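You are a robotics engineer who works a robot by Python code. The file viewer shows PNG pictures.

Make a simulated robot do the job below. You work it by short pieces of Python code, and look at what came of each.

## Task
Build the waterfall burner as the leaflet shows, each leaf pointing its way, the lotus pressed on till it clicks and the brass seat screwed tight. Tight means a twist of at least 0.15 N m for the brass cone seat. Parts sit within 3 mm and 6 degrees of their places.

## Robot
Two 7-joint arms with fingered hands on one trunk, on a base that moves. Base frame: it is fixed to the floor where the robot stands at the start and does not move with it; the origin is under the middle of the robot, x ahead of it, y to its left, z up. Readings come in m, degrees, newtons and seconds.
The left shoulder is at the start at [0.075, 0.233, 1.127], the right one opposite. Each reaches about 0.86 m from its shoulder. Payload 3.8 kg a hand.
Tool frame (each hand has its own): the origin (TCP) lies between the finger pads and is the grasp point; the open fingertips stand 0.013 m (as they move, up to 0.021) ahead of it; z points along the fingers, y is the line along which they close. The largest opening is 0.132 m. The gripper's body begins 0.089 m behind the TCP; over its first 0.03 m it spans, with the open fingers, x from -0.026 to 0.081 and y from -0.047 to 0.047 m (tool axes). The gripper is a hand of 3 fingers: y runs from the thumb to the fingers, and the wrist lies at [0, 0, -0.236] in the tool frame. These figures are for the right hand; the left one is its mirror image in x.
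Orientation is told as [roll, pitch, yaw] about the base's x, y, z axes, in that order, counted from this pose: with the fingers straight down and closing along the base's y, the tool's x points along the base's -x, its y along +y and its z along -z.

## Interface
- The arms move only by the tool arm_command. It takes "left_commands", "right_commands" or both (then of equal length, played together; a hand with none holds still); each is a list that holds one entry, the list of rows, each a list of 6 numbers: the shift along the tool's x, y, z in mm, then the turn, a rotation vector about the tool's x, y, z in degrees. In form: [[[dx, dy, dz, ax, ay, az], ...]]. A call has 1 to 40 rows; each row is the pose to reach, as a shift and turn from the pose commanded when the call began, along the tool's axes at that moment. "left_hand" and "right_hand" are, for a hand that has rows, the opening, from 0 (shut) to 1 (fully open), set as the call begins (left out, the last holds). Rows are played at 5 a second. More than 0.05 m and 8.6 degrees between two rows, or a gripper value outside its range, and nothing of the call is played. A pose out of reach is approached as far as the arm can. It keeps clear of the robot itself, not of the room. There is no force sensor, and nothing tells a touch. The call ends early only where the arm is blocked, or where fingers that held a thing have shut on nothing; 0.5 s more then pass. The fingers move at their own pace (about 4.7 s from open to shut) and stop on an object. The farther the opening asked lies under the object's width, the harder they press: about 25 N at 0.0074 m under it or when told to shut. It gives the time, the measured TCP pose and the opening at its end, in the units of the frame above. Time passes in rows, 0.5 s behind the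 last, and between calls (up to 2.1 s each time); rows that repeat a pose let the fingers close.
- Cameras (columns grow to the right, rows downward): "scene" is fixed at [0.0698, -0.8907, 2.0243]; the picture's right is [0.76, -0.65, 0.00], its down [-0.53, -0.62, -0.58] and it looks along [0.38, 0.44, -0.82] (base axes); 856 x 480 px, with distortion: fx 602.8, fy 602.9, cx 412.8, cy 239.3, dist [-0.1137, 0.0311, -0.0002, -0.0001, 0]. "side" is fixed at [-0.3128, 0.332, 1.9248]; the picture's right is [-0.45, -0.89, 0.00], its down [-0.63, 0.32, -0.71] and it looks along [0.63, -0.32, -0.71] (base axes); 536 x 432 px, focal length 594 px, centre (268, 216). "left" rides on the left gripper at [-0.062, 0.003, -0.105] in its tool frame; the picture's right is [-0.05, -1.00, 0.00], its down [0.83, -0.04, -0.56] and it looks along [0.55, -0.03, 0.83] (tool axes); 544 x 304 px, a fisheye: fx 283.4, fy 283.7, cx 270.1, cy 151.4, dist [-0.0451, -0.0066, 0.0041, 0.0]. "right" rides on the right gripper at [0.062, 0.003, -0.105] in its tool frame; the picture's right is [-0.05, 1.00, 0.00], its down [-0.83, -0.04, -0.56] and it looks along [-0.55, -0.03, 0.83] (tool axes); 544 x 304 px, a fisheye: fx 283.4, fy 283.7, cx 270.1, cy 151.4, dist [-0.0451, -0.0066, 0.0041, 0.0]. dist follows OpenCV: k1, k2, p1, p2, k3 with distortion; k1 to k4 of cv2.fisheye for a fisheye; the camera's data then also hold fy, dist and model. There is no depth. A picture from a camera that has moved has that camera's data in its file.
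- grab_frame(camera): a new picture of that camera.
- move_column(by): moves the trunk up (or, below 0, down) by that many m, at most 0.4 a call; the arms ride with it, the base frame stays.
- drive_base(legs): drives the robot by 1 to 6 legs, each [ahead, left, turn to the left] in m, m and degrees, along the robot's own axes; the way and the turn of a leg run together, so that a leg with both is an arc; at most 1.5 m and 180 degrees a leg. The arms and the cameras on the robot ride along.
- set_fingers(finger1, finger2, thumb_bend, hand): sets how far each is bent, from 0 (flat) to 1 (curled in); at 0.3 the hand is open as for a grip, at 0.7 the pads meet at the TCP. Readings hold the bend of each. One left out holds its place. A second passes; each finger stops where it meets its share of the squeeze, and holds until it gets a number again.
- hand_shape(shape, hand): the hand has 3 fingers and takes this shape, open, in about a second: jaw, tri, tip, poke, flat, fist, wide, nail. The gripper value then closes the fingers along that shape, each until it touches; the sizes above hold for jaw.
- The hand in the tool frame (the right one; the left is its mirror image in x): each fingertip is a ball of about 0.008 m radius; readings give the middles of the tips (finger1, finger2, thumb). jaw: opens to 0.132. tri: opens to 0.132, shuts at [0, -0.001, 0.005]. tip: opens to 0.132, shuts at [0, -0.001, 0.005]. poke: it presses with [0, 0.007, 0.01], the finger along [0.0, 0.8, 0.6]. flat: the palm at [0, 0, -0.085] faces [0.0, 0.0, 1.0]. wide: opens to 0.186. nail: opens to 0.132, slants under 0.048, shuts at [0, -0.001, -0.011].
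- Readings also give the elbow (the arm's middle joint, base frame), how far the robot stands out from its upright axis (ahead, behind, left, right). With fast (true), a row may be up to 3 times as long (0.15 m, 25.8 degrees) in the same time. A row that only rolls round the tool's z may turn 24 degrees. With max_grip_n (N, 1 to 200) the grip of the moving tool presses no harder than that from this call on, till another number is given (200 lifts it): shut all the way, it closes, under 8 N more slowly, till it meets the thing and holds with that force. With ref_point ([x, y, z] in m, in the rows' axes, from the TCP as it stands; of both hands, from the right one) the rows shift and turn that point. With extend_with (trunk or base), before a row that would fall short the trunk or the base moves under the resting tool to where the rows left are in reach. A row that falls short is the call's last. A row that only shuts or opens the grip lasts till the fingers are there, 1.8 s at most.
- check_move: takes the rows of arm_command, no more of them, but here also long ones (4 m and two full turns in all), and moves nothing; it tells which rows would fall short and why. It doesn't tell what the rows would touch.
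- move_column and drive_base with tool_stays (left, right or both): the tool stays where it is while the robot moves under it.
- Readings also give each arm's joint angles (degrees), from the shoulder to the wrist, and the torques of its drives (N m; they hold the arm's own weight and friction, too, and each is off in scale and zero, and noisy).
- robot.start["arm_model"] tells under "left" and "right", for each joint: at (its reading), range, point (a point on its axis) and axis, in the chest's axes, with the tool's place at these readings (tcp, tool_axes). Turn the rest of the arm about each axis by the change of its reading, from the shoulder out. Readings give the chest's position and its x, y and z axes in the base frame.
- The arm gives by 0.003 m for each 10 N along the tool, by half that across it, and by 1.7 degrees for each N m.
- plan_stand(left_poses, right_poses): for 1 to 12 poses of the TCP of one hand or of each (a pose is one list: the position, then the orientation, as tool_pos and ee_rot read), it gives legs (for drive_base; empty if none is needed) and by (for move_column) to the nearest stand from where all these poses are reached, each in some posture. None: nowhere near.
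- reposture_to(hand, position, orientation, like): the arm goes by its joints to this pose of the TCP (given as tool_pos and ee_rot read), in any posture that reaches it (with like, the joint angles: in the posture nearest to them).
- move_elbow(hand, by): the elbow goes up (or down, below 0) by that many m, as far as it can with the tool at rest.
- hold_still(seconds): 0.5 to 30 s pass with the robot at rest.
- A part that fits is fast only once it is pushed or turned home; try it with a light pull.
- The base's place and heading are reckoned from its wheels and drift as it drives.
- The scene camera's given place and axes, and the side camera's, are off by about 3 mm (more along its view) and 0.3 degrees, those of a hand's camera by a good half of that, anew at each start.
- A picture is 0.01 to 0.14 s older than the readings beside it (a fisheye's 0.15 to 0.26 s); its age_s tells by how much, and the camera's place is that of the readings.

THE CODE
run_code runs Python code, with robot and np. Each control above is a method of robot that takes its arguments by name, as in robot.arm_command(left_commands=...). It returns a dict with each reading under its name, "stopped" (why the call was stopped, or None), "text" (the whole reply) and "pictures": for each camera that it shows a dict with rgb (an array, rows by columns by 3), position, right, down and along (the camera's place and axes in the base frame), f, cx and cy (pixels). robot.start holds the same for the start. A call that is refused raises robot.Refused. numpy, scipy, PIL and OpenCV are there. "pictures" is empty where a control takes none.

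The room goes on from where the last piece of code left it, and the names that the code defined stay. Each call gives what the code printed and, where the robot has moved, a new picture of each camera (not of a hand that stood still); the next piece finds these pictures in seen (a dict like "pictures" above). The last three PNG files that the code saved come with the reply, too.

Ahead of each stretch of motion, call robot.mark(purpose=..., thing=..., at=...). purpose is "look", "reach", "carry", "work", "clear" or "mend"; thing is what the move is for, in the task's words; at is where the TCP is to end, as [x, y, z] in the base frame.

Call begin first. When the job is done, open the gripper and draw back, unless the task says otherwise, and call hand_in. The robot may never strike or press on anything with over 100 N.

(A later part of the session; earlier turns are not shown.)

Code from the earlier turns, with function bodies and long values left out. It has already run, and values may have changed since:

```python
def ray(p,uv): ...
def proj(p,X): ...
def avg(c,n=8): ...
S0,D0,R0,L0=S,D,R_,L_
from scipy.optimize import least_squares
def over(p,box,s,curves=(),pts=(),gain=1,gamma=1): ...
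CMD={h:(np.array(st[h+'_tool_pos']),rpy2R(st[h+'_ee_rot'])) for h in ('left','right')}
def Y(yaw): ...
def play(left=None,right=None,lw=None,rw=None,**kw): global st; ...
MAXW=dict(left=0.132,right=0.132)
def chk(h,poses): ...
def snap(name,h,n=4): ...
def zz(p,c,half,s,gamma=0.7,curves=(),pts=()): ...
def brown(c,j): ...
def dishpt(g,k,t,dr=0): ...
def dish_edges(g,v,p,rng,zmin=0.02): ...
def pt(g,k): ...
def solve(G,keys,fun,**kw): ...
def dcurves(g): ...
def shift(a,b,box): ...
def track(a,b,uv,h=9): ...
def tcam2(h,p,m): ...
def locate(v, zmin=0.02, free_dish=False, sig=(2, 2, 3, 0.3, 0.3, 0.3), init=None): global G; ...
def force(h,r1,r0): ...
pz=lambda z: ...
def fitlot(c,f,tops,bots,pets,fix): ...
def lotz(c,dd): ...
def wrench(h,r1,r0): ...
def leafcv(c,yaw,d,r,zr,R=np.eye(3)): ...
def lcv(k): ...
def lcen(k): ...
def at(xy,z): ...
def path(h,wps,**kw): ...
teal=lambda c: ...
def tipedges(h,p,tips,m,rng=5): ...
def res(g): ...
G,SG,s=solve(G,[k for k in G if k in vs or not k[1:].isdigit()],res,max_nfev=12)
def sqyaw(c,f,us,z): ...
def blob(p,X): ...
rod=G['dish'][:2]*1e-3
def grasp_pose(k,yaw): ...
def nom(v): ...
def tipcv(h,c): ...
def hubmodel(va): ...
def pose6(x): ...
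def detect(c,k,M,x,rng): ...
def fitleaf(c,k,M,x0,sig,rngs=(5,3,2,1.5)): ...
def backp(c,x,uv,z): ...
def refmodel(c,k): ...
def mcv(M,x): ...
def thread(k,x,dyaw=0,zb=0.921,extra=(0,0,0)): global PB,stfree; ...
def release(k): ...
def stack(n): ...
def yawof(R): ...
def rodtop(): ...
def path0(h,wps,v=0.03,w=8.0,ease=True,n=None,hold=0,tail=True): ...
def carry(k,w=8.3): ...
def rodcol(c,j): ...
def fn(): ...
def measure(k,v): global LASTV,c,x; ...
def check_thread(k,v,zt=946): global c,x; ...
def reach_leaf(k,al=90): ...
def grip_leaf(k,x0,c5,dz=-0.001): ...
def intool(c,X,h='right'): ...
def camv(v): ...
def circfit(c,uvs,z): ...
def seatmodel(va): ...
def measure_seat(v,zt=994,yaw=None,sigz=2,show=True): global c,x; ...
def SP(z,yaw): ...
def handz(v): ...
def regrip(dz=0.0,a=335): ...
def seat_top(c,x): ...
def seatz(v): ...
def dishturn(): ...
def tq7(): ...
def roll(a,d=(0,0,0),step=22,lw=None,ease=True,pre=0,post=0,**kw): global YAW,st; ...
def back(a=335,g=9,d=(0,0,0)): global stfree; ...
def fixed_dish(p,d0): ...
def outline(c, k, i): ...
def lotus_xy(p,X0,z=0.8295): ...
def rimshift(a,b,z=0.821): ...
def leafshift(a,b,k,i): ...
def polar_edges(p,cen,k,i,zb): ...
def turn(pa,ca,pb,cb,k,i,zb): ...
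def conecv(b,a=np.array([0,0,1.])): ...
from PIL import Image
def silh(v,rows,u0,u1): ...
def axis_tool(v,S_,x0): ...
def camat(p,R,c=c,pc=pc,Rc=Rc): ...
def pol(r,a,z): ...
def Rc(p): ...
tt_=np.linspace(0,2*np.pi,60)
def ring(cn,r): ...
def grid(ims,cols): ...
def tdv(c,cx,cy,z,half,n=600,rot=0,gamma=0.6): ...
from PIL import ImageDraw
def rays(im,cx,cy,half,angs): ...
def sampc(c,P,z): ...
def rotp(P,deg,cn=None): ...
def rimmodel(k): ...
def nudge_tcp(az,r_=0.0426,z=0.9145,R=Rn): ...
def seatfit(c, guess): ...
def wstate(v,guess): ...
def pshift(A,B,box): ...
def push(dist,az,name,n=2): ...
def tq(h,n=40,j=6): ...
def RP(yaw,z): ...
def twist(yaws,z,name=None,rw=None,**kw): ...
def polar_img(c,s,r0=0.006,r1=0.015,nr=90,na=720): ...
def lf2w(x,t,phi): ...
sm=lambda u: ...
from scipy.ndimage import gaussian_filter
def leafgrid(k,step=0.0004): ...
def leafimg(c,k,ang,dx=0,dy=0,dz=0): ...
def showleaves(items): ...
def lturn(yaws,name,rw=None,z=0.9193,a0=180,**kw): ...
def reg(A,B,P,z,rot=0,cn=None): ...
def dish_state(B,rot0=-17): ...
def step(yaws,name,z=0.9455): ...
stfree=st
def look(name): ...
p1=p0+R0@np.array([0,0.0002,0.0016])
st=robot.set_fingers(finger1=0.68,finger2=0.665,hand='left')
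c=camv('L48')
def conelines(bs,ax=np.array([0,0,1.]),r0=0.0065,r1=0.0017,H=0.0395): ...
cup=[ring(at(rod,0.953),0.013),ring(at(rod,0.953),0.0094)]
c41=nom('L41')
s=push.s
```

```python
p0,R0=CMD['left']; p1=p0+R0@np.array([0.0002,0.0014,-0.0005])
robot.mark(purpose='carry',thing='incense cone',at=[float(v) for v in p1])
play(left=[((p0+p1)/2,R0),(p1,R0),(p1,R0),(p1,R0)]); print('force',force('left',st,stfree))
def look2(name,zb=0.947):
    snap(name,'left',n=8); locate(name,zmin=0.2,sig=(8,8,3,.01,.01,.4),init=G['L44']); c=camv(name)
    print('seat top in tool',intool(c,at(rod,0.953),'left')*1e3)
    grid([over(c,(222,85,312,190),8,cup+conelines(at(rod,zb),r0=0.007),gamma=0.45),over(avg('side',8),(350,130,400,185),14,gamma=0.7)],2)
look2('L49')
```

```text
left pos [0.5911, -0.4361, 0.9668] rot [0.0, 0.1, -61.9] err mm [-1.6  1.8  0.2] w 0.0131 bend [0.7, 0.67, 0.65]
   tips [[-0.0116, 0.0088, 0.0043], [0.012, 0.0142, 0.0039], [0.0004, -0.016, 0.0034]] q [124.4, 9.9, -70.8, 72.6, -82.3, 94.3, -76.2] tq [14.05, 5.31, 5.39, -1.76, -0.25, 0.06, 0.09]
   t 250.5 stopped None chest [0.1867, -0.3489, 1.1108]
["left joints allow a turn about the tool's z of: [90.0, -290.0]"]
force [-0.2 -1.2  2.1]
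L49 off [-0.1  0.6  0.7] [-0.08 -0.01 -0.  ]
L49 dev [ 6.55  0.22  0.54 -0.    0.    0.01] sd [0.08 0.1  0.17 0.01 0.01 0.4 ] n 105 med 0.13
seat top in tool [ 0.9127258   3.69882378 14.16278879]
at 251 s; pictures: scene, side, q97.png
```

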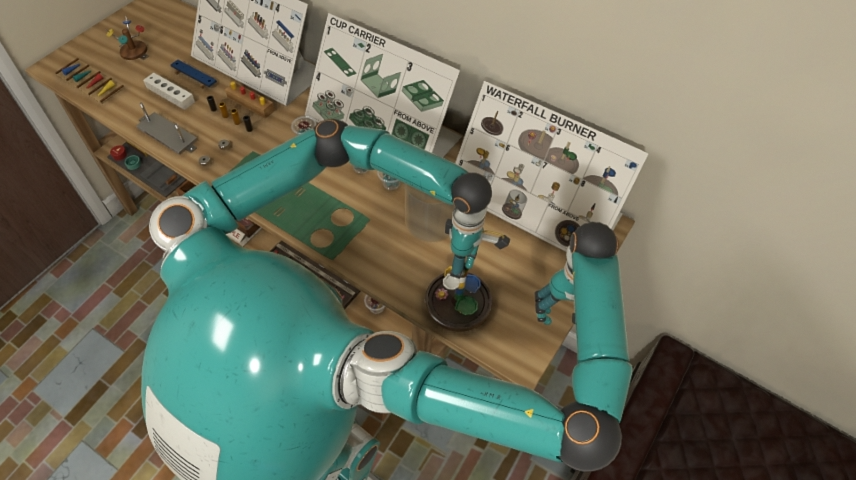

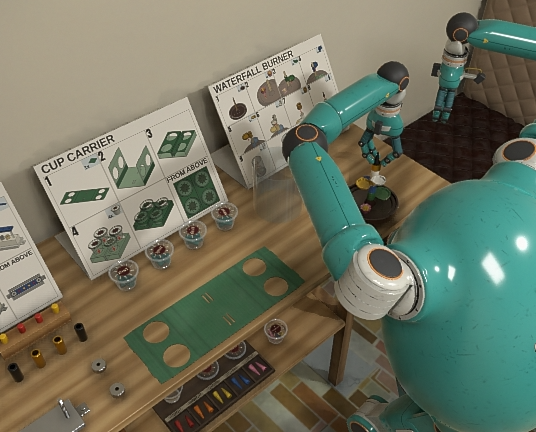

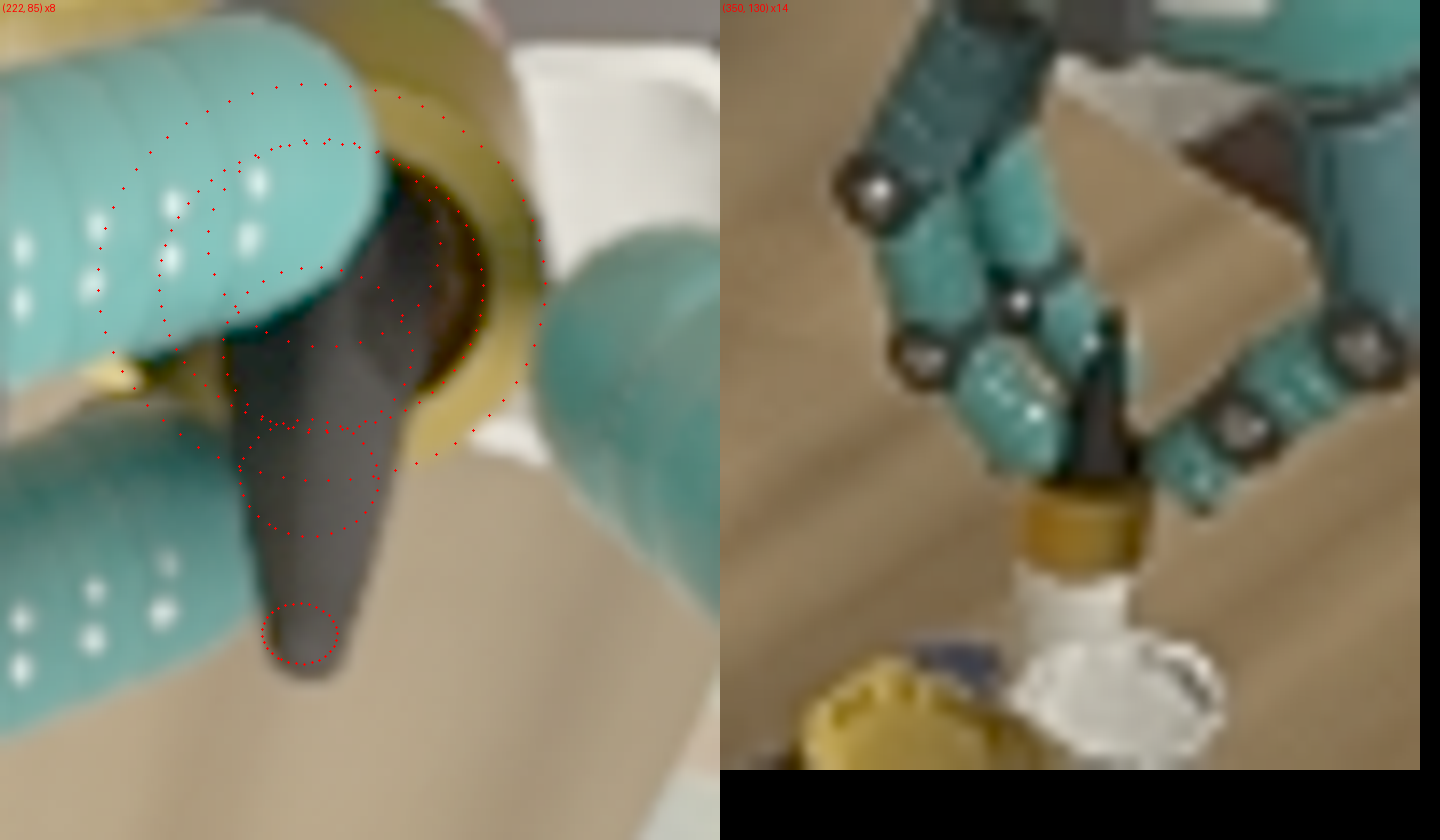

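```python
gl=np.array([0.705,-0.216]); GR=0.065; GH=0.156; TZ=0.8008
def gcv(gl=None,GR_=None,GH_=None,zb=TZ):
    return [ring(at(gl,zb),GR_),ring(at(gl,zb+GH_),GR_)]
Ss=avg('scene',16)
cvs=gcv(gl,GR,GH)
grid([over(S0,(390,165,475,255),7,cvs,gamma=0.8),over(D0,(235,145,325,235),7,cvs,gamma=0.8),over(nom('R30'),(0,20,150,200),4,cvs,gamma=0.6),over(nom('R50'),(220,185,370,304),4,cvs,gamma=0.6),over(nom('L44'),(0,90,160,260),4,cvs,gamma=0.7),over(nom('L42'),(0,0,160,150),4,cvs,gamma=0.7)],3)
```

```text
at 251 s; pictures: q98.png
```

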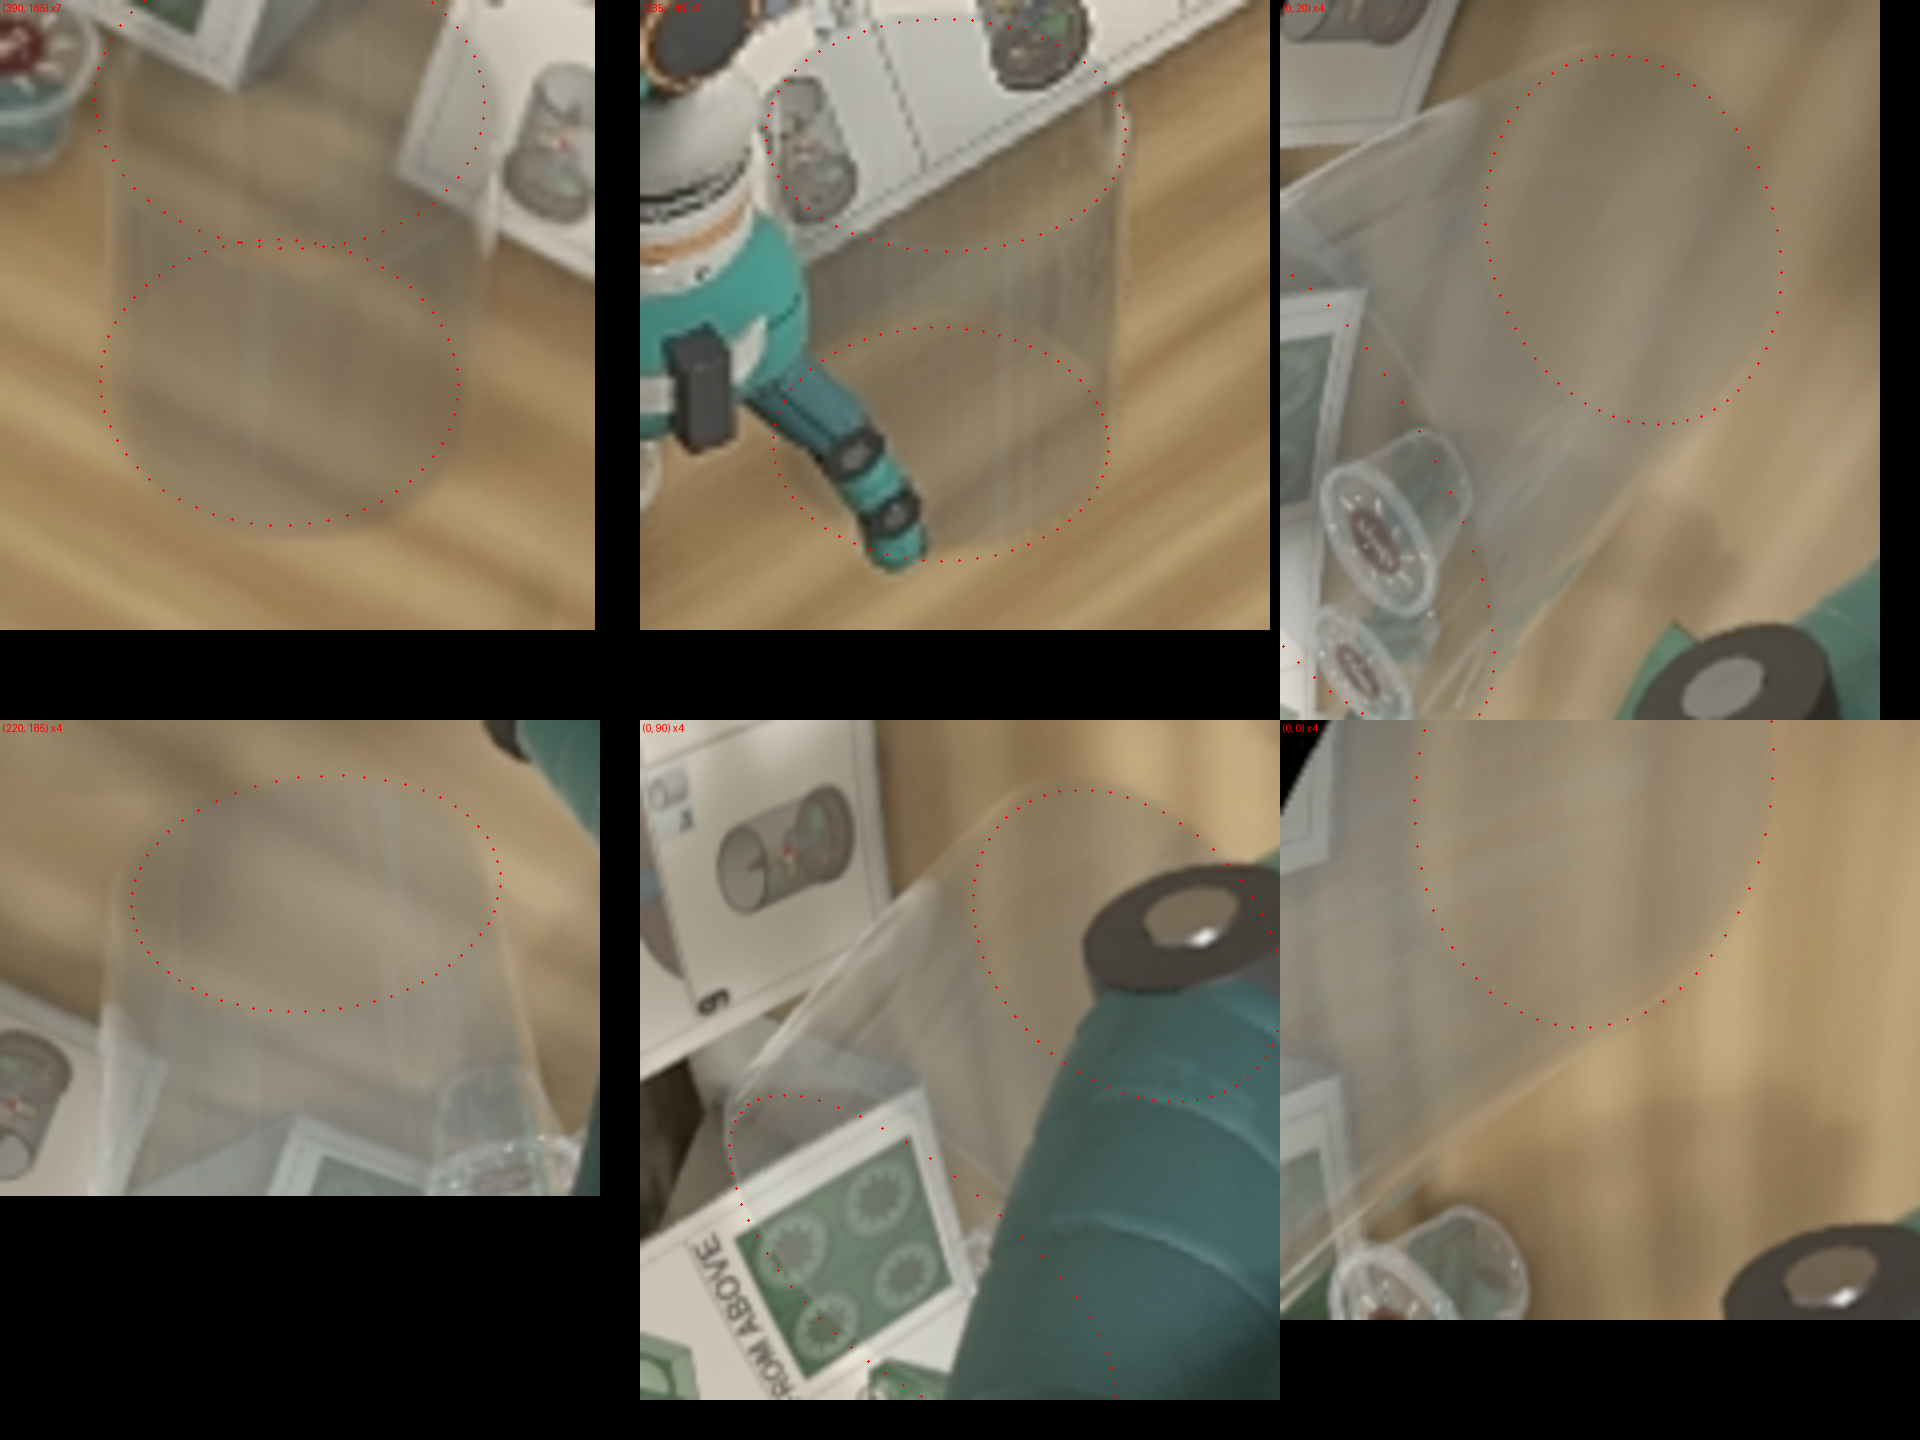

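```python
p_=robot.start['pictures']['left']; print(robot.start['left_width'],robot.start['left_fingertips'],robot.start['left_bend'])
grid([over(p_,(0,0,544,304),3,gamma=0.7)],1)
def fitglass(obs,x0):
    def rs(q):
        out=[]
        for c,uvs,top in obs:
            cv=proj(c,np.c_[q[0]+q[2]*np.cos(np.linspace(0,2*np.pi,1500)),q[1]+q[2]*np.sin(np.linspace(0,2*np.pi,1500)),np.full(1500,TZ+(q[3] if top else 0))])
            for uv in uvs: out.append(np.min(np.linalg.norm(cv-uv,axis=1)))
        return np.array(out)
    return least_squares(rs,x0,x_scale=1e-3,diff_step=1e-3)
cvs=gcv(np.array([0.7065,-0.217]),0.0665,0.150)
grid([over(nom('R30'),(0,20,150,200),4,cvs,gamma=0.6),over(nom('R50'),(220,185,370,304),4,cvs,gamma=0.6),over(nom('L44'),(0,90,160,260),4,cvs,gamma=0.7),over(nom('L42'),(0,0,160,150),4,cvs,gamma=0.7),over(nom('L37'),(240,160,390,304),4,cvs,gamma=0.7),over(nom('L39'),(0,120,160,304),4,cvs,gamma=0.7)],3)
```

```text
0.132 [[-0.0124, 0.0734, 0.0047], [0.0123, 0.0742, 0.0052], [-0.0003, -0.0742, 0.0037]] [0.3, 0.3, 0.3]
at 251 s; pictures: q99.png, q100.png
```

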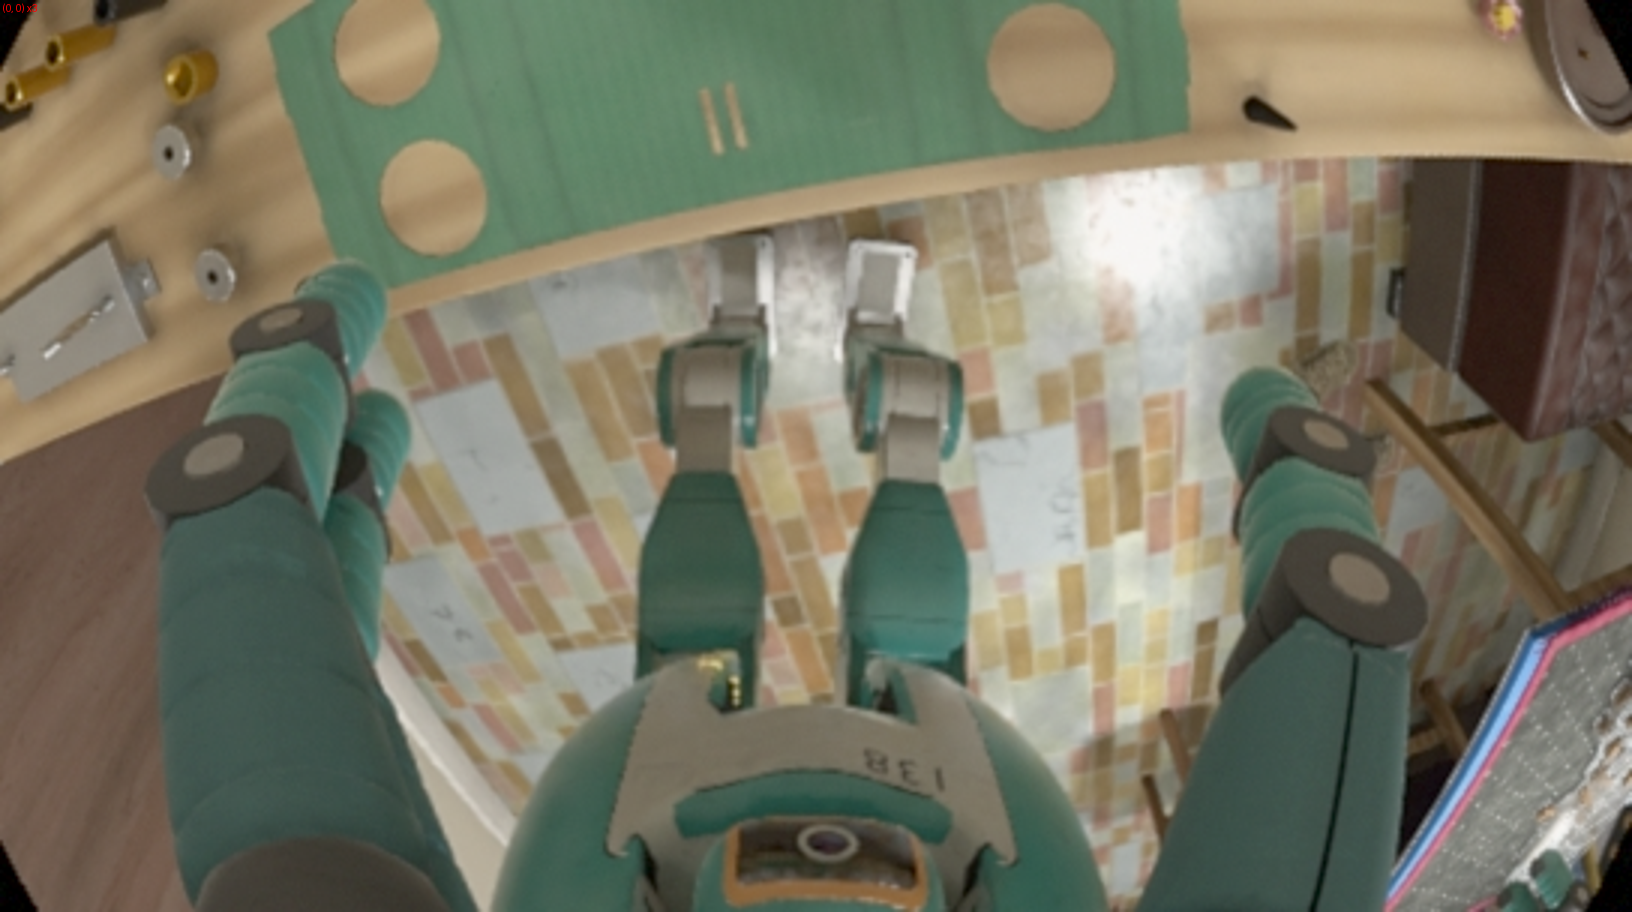

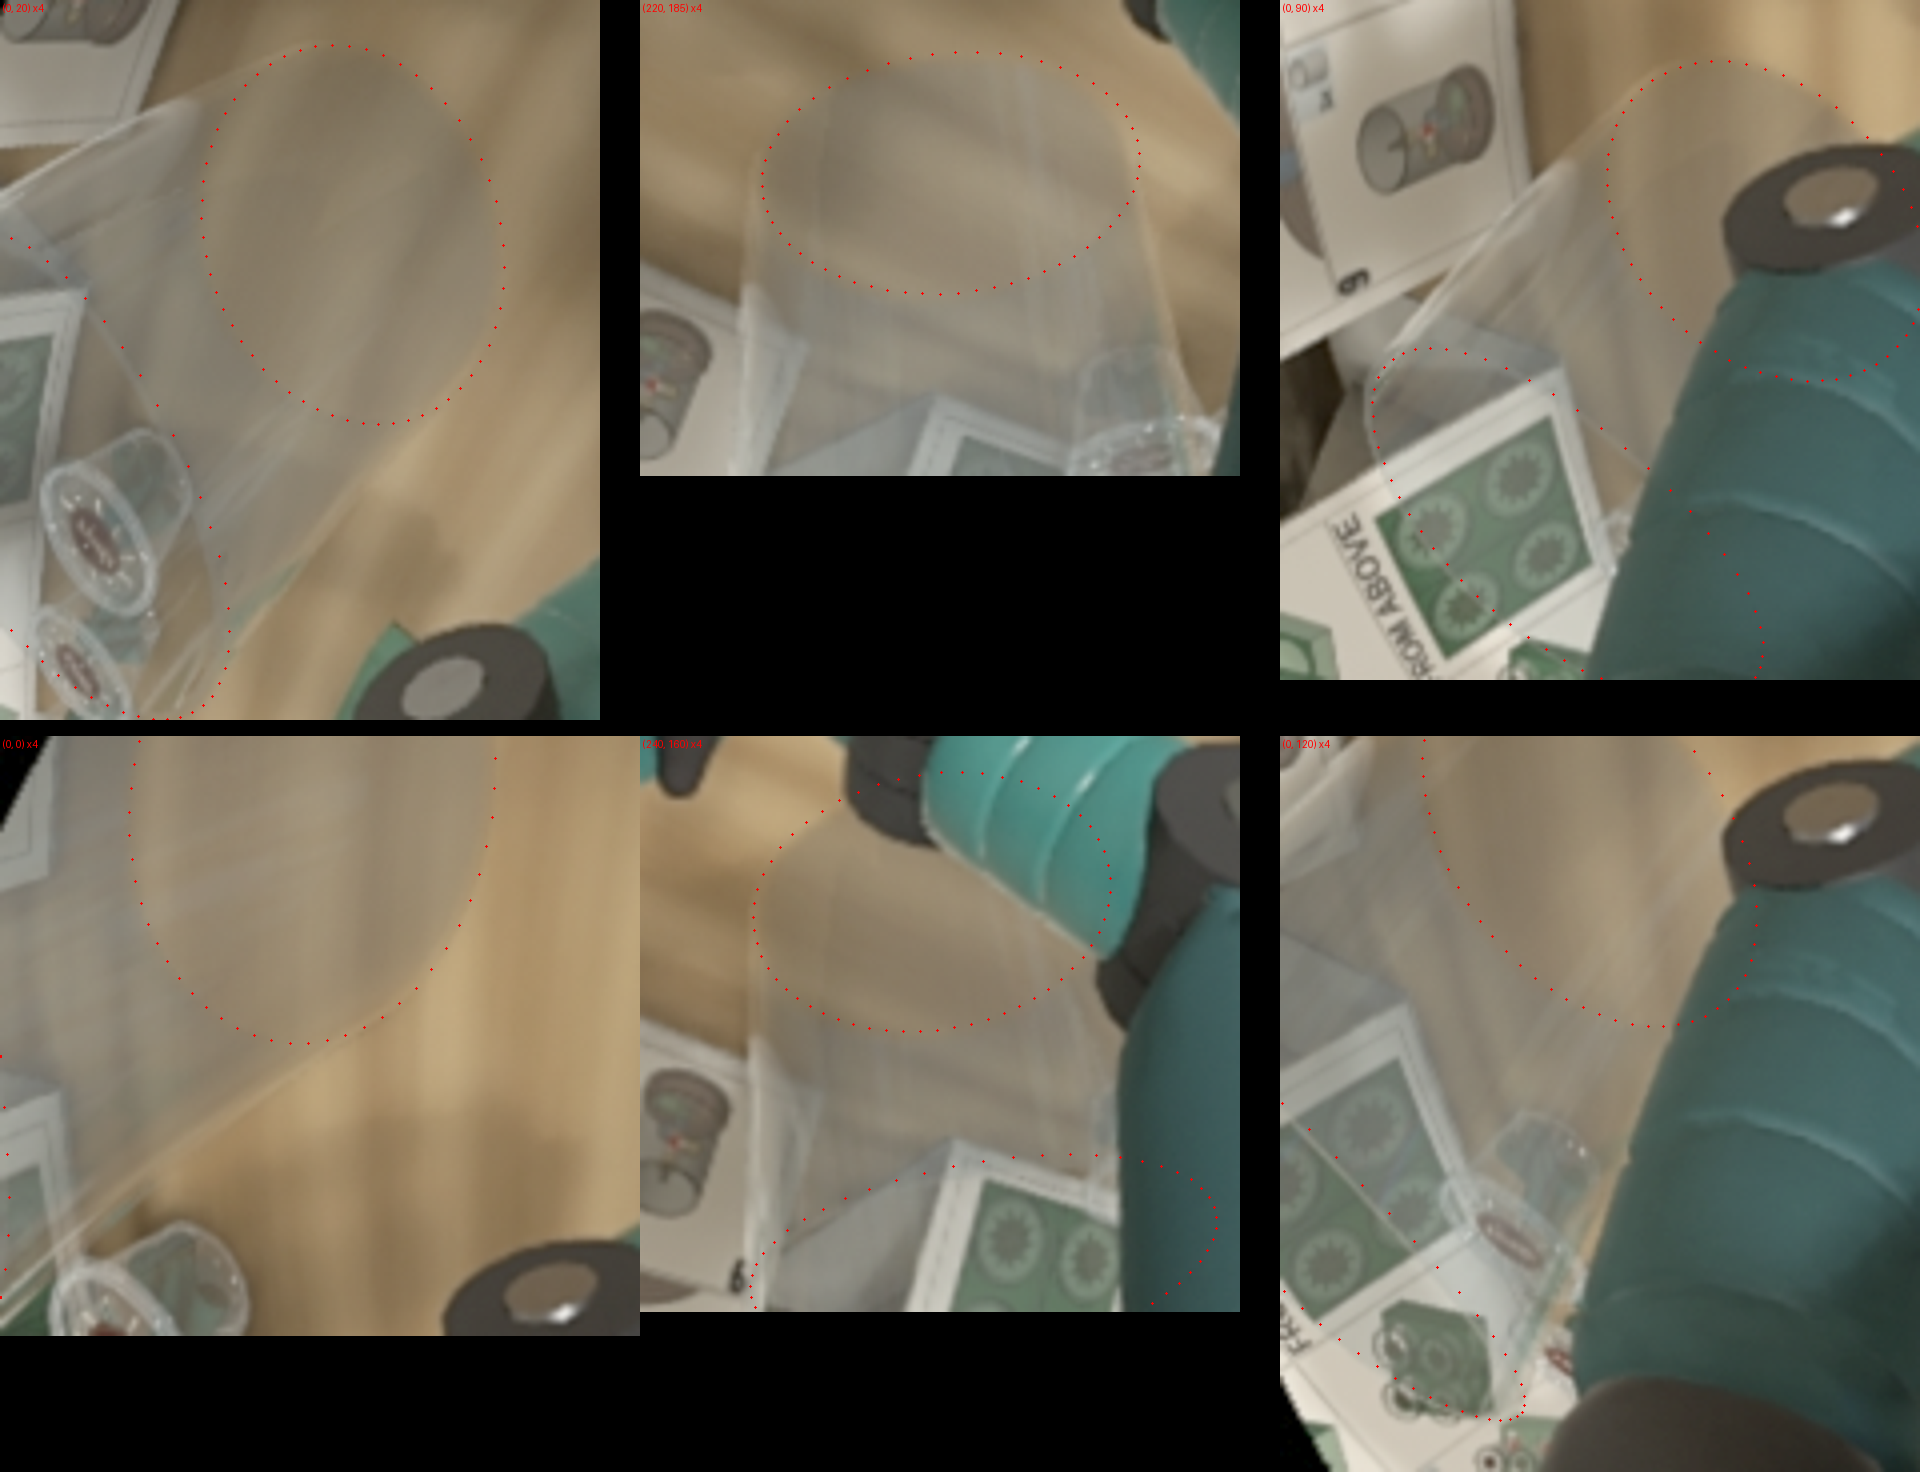

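```python
gl=np.array([0.7065,-0.217]); GR=0.0665; GH=0.150
def tool_on_x(uv,x0,v='L49'):
    c=nom(v); o=intool(c,np.array(c['position']),'left'); d=ray(c,uv); d=d[1] if isinstance(d,tuple) else d
    dt=intool(c,np.array(c['position'])+np.array(d).ravel(),'left')-o; return (o+(x0-o[0])/dt[0]*dt)*1e3
for uv,x0 in (((282,319),-0.0205),((214,456),-0.0225),((1326,434),-0.0085),((1359,577),-0.0105)): print(np.round(tool_on_x(np.array(uv)/3-0.33,x0),1))
axc=np.array([0.5955,-0.4360])
for yw in (-62,-30,0):
    R_=Y(yw)
    print(yw); chk('left',[(at(axc,1.02),R_),(at(gl,1.0),R_),(at(gl,0.93),R_),(at(gl,1.12),R_),(at((gl+axc)/2,1.15),R_),(at(axc,1.15),R_),(at(axc,0.945),R_)])
```

```text
[-20.5  69.2 -16.4]
[-22.5  55.9 -50.4]
[ -8.5 -73.4 -14.3]
[-10.5 -58.1 -47.3]
-62
every row is in reach
left fingertips at the last pose, as now bent (base frame): [[0.609, -0.44, 0.94], [0.602, -0.417, 0.94], [0.581, -0.442, 0.94]]
-30
every row is in reach
left fingertips at the last pose, as now bent (base frame): [[0.61, -0.432, 0.94], [0.592, -0.416, 0.94], [0.587, -0.448, 0.94]]
0
every row is in reach
left fingertips at the last pose, as now bent (base frame): [[0.607, -0.425, 0.94], [0.583, -0.42, 0.94], [0.595, -0.45, 0.94]]
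at 251 s; pictures: scene, side
```

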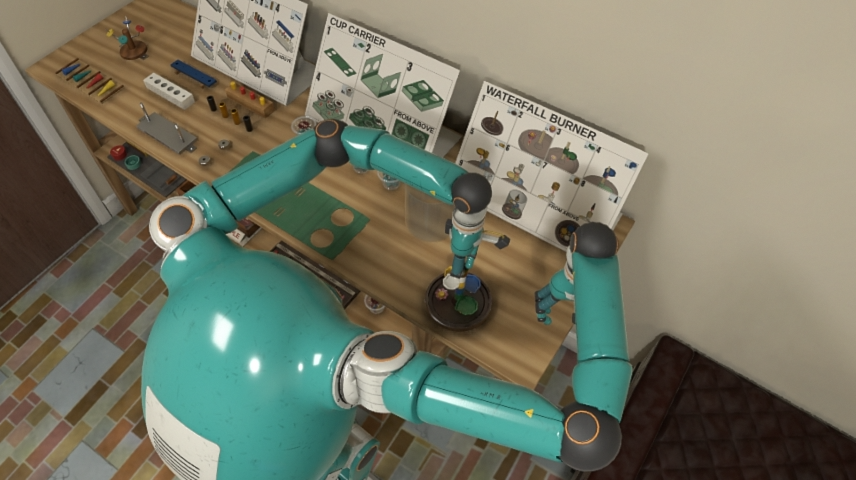

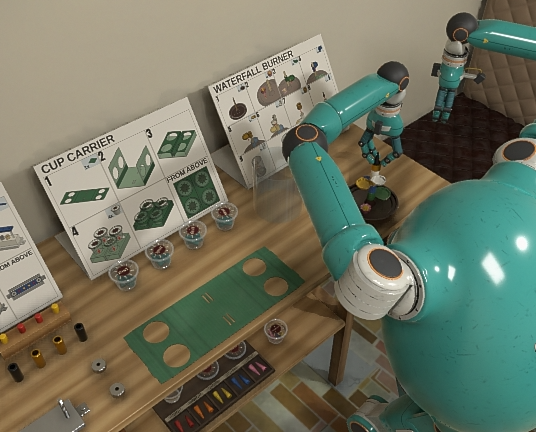

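```python
p0,R0=CMD['left']; Rg=Y(-45)
robot.mark(purpose='clear',thing='incense cone',at=[float(p0[0]),float(p0[1]),1.015])
up=[(p0+np.array([0,0,dz])+R0@np.array([0,dy,0]),R0) for dz,dy in ((0.0005,0.0005),(0.002,0.0015),(0.007,0.0025),(0.017,0.003),(0.032,0.003),(0.048,0.003))]
play(left=up,lw=0.132,max_grip_n=200)
snap('L50','left')
phg=at(gl,0.985)
robot.mark(purpose='reach',thing='glass tube',at=[float(gl[0]),float(gl[1]),0.942])
p0=CMD['left'][0]
play(left=path('left',[(p0+[0.02,0.04,0.012],Y(-59)),(at(gl-[0.025,0.05],1.015),Y(-48)),(phg,Rg)],v=0.027,tail=1))
st=robot.hand_shape(shape='wide',hand='left'); MAXW['left']=0.186
print(st['left_width'],st['left_fingertips'],st['left_bend'],st['time']); stfree=st
snap('L51','left')
grid([over(nom('L51'),(0,0,544,304),3,gcv(gl,GR,GH),gamma=0.8)],1)
grid([over(avg('side',8),(340,130,410,225),8,gamma=0.7),over(avg('scene',8),(420,235,500,335),8,gamma=0.7)],2)
```

```text
left pos [0.5936, -0.4358, 1.0134] rot [-0.1, 0.1, -61.9] err mm [-1.7  0.7 -1.2] w 0.1318 bend [0.3, 0.3, 0.27]
   tips [[-0.0126, 0.0742, 0.0048], [0.0127, 0.0741, 0.006], [-0.0008, -0.0765, 0.0038]] q [128.7, 10.3, -67.8, 69.1, -79.3, 98.3, -78.0] tq [15.5, 5.25, 6.32, -1.74, -0.01, -0.06, 0.05]
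   t 253.6 stopped None chest [0.1869, -0.3488, 1.1108]
["left joints allow a turn about the tool's z of: [90.0, -280.0]"]
L50 off [-2.2  0.7 -0.8] [-0.11  0.12  0.02]
left pos [0.7078, -0.2158, 0.9843] rot [0.1, 0.1, -44.7] err mm [ 1.3  1.2 -0.7] w 0.1318 bend [0.3, 0.3, 0.27]
   tips [[-0.0126, 0.0742, 0.0048], [0.0127, 0.0741, 0.006], [-0.0008, -0.0765, 0.0038]] q [118.1, 32.6, -70.8, 66.6, -84.1, 98.2, -88.4] tq [17.66, 3.94, 6.08, -1.23, -0.1, -0.2, 0.09]
   t 256.6 stopped None chest [0.1869, -0.3489, 1.1108]
["left joints allow a turn about the tool's z of: [80.0, -260.0]"]
0.1846 [[-0.0119, 0.1, -0.0108], [0.0123, 0.1006, -0.0119], [0.0001, -0.1016, -0.0162]] [0.04, 0.03, 0.0] 257.5
L51 off [-0.2 -1.  -0.8] [ 0.02 -0.    0.21]
at 258 s; pictures: scene, left, side, q101.png, q102.png
```

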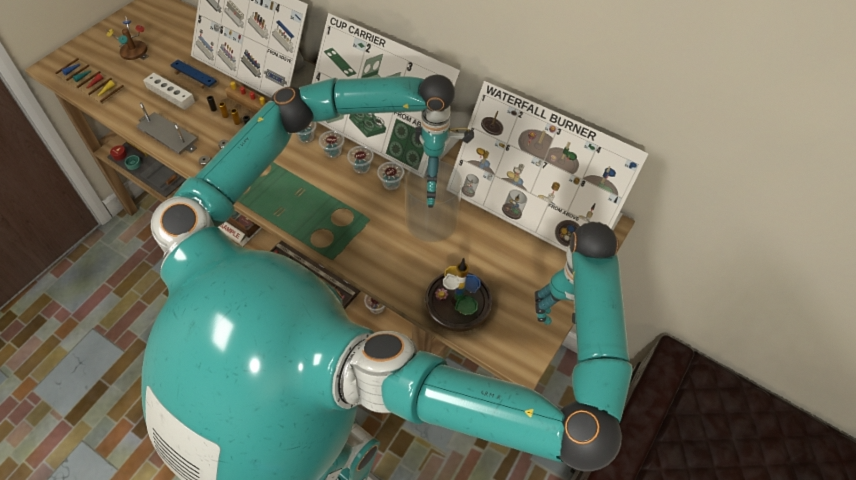

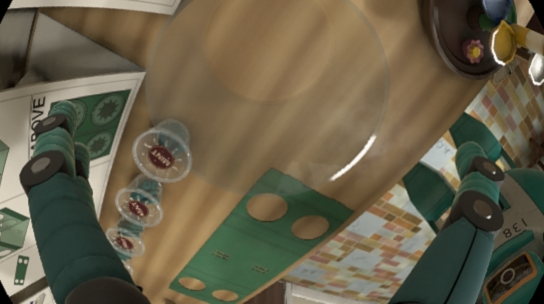

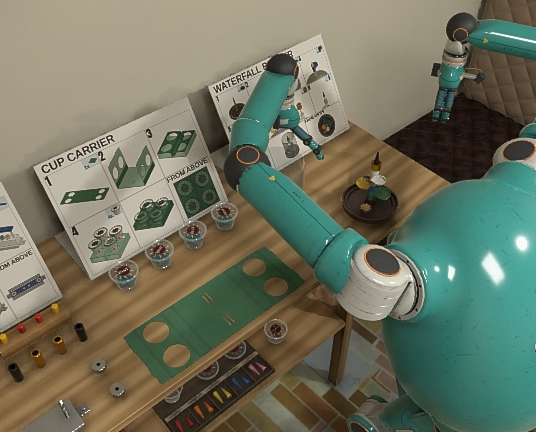

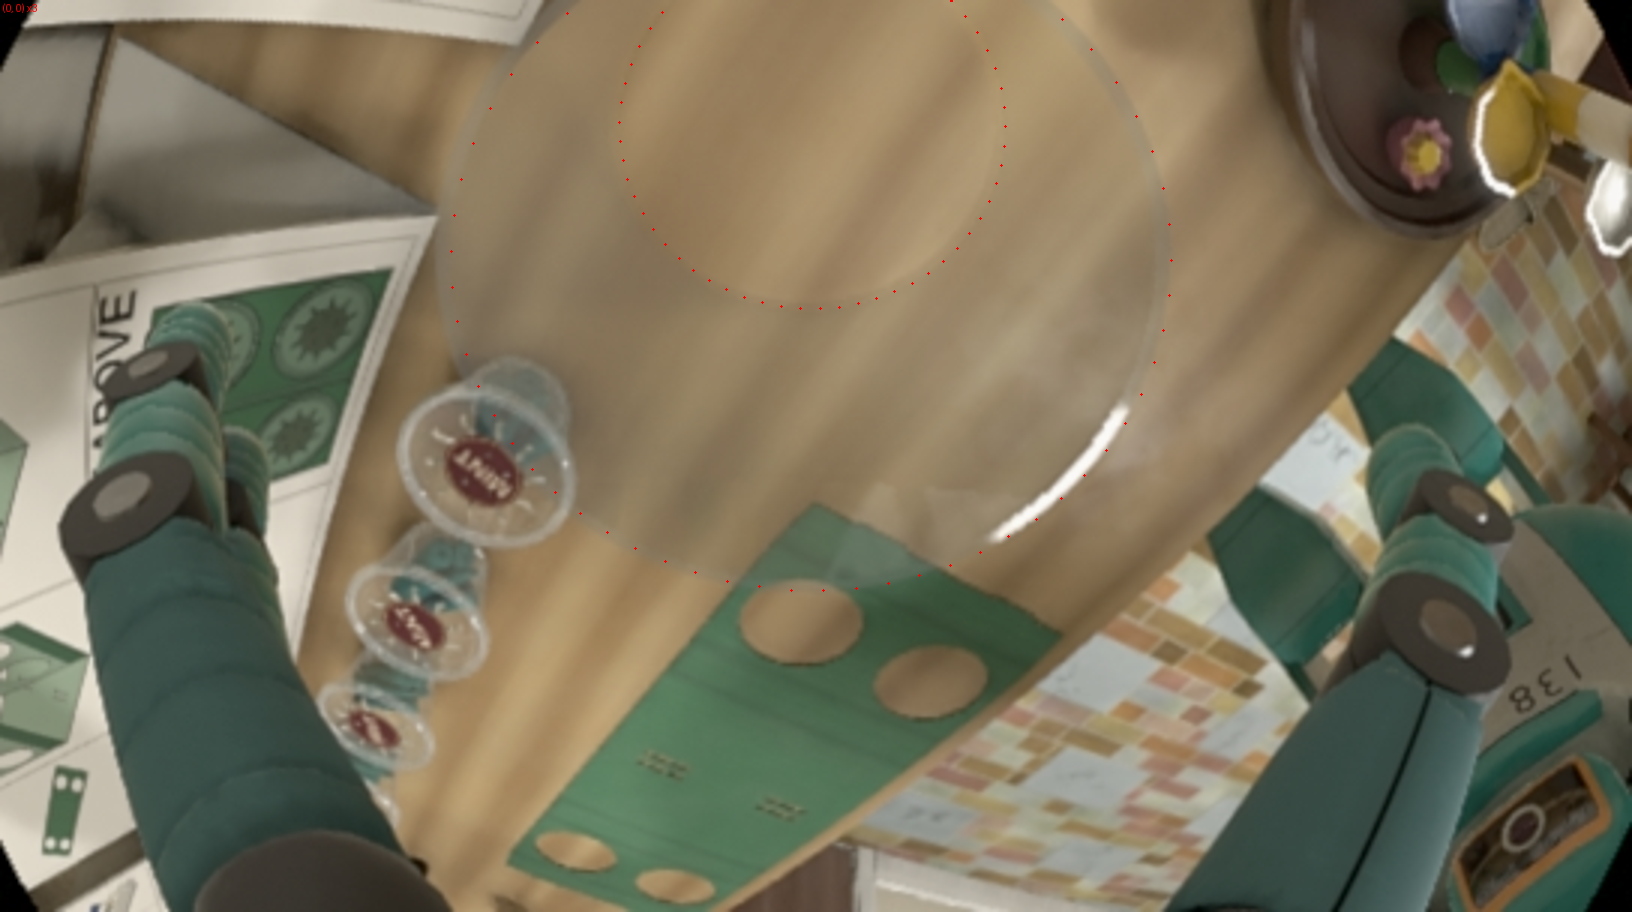

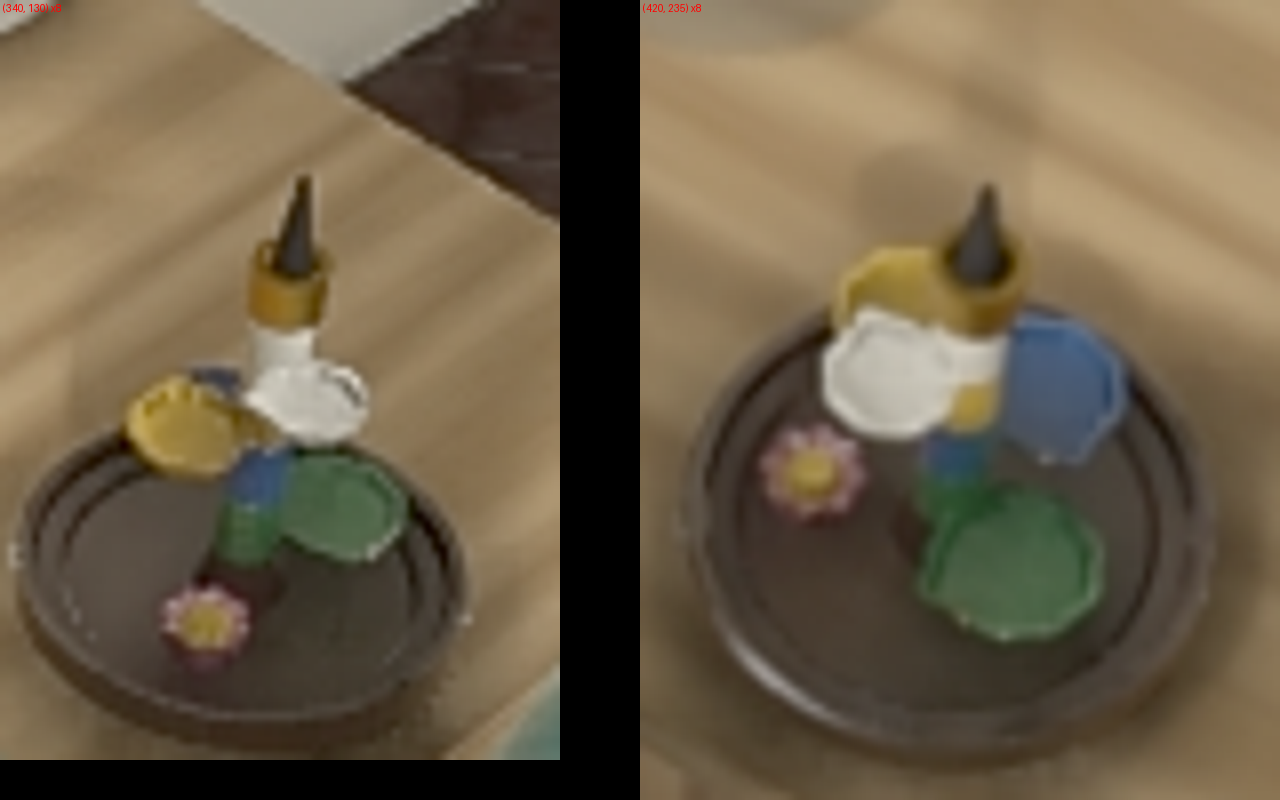

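```python
snap('L51','left',n=12); c=nom('L51')
def polarshow(c,cn,z,r0=0.055,r1=0.078):
    I=polar_img(c,at(cn,z),r0,r1,int((r1-r0)*1e4)+1,720)
    f_=np.log((I[:,:,2]+5)/(I[:,:,0]+5)); f_=gaussian_filter(f_,(1,2)); f_=f_-f_.mean(0,keepdims=True)
    a=Image.fromarray(np.clip(128+f_*700,0,255).astype(np.uint8)).convert('RGB').resize((1440,I.shape[0]))
    b=Image.fromarray((255*np.clip(I/220,0,1)**0.8).astype(np.uint8)).resize((1440,I.shape[0]))
    for im in (a,b):
        d_=ImageDraw.Draw(im)
        for r_ in (60,65,70):
            v=(r_/1e3-r0)*1e4
            for u in range(0,1440,40): d_.ellipse([u-1,v-1,u+1,v+1],fill='red')
            d_.text((2,v),str(r_),fill='yellow')
    return [a,b]
grid(polarshow(c,gl,TZ+GH)+polarshow(c,gl,TZ),1)
```

```text
L51 off [-0.2 -1.  -0.8] [ 0.02 -0.    0.21]
at 258 s; pictures: q103.png
```

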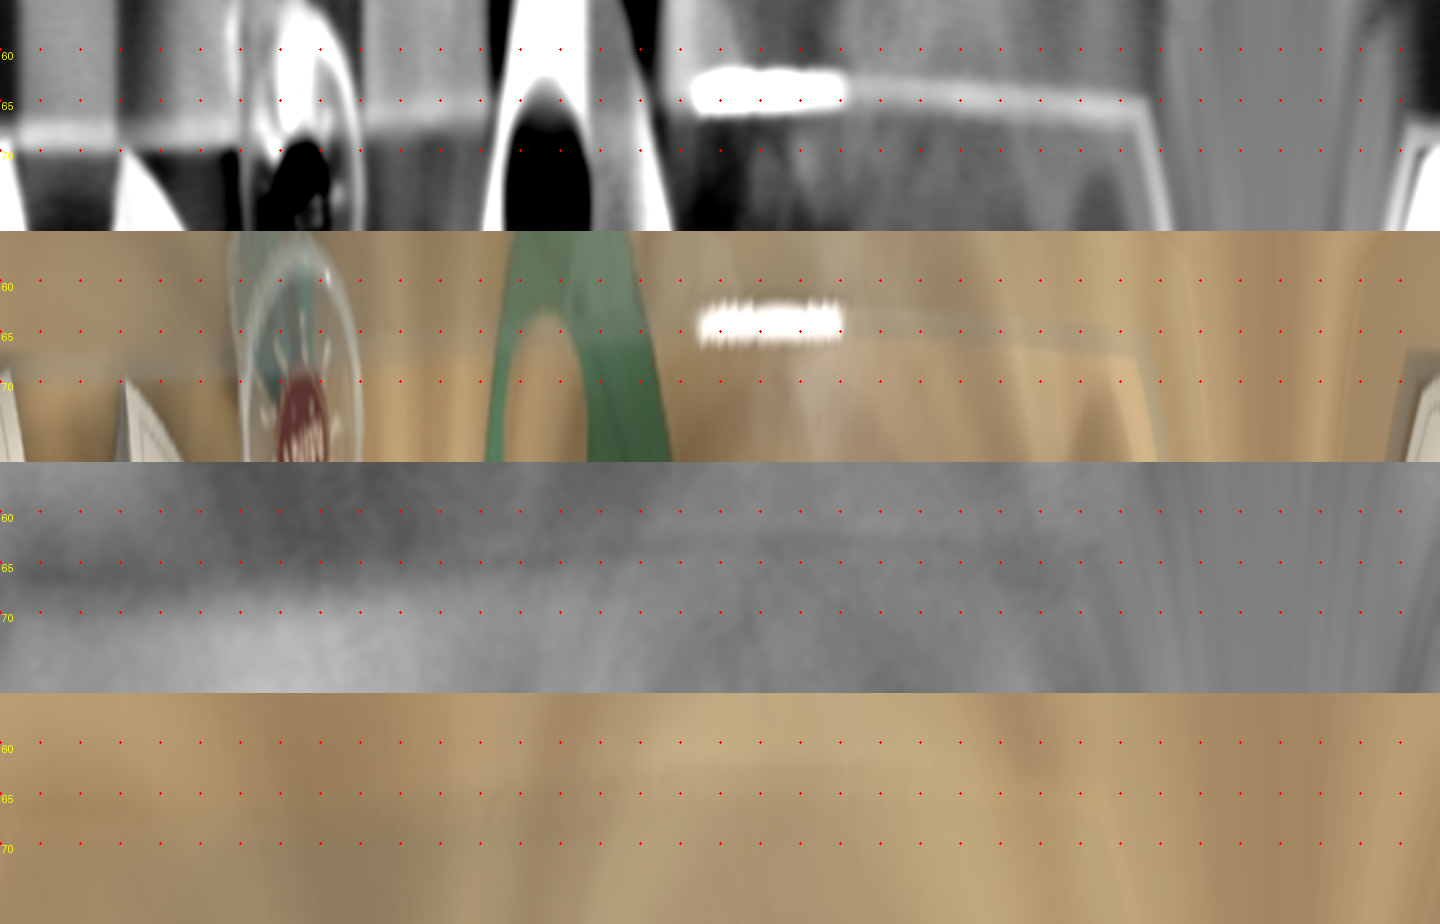

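```python
gl=np.array([0.7086,-0.2164]); GR=0.0672; GH=0.1505
pgg=at(gl,0.9415)-Rg@np.array([0,0.0005,0])
robot.mark(purpose='reach',thing='glass tube',at=[float(v) for v in pgg])
play(left=path('left',[(pgg,Rg)],v=0.012,tail=2),lw=0.150); stfree=st
def rimfit(c,cn,z,r0=0.061,r1=0.073):
    I=polar_img(c,at(cn,z),r0,r1,121,720); rr=np.linspace(r0,r1,121)
    f_=gaussian_filter(np.log((I[:,:,2].clip(0)+5)/(I[:,:,0].clip(0)+5)),(3,3))
    band=np.array([f_[i-9:i+10].mean(0)-0.5*(f_[i-27:i-17].mean(0)+f_[i+18:i+28].mean(0)) for i in range(27,93)])
    k=band.argmax(0); s=band.max(0); aa=np.radians(np.arange(720)/2); r_=rr[27+k]
    uv=proj(c,np.c_[cn[0]+0.074*np.cos(aa),cn[1]+0.074*np.sin(aa),np.full(720,z)])
    ok=(s>0.03)&(uv[:,1]>1)&(k>0)&(k<65)
    q=least_squares(lambda q:(q[0]*np.cos(aa[ok])+q[1]*np.sin(aa[ok])+q[2]-r_[ok]*1e3),[0,0,66],loss='cauchy',f_scale=0.2)
    print('rim offset',np.round(q.x[:2],2),'mid r',round(q.x[2],2),'n',ok.sum(),'inl',(abs(q.fun)<0.4).sum()); return q.x
rimfit(nom('L51'),gl,TZ+GH)
snap('L52','left',n=10); c=nom('L52'); q=rimfit(c,gl,TZ+GH)
print('glass centre in tool',intool(c,at(gl+q[:2]/1e3,TZ+GH),'left')*1e3)
grid([over(c,(0,0,544,304),3,gcv(gl+q[:2]/1e3,GR,GH),gamma=0.8)],1)
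```

```text
left pos [0.7081, -0.2155, 0.9409] rot [0.1, 0.1, -44.7] err mm [-0.1  1.3 -0.6] w 0.1492 bend [0.22, 0.22, 0.13]
   tips [[-0.0117, 0.0823, 0.0], [0.0121, 0.0831, -0.0007], [-0.0004, -0.084, -0.0013]] q [114.3, 32.3, -72.3, 68.5, -86.3, 94.5, -87.8] tq [18.18, 4.65, 6.4, -0.91, -0.05, -0.11, 0.09]
   t 259.6 stopped None chest [0.1869, -0.3488, 1.1108]
["left joints allow a turn about the tool's z of: [80.0, -260.0]"]
rim offset [ 0.37 -0.09] mid r 66.08 n 493 inl 434
L52 off [-0.3  0.9 -0. ] [ 0.12 -0.01  0.27]
rim offset [ 0.93 -1.43] mid r 65.69 n 409 inl 359
glass centre in tool [-1.66381026  0.17471448 -9.79237254]
at 260 s; pictures: scene, left, side, q104.png
```

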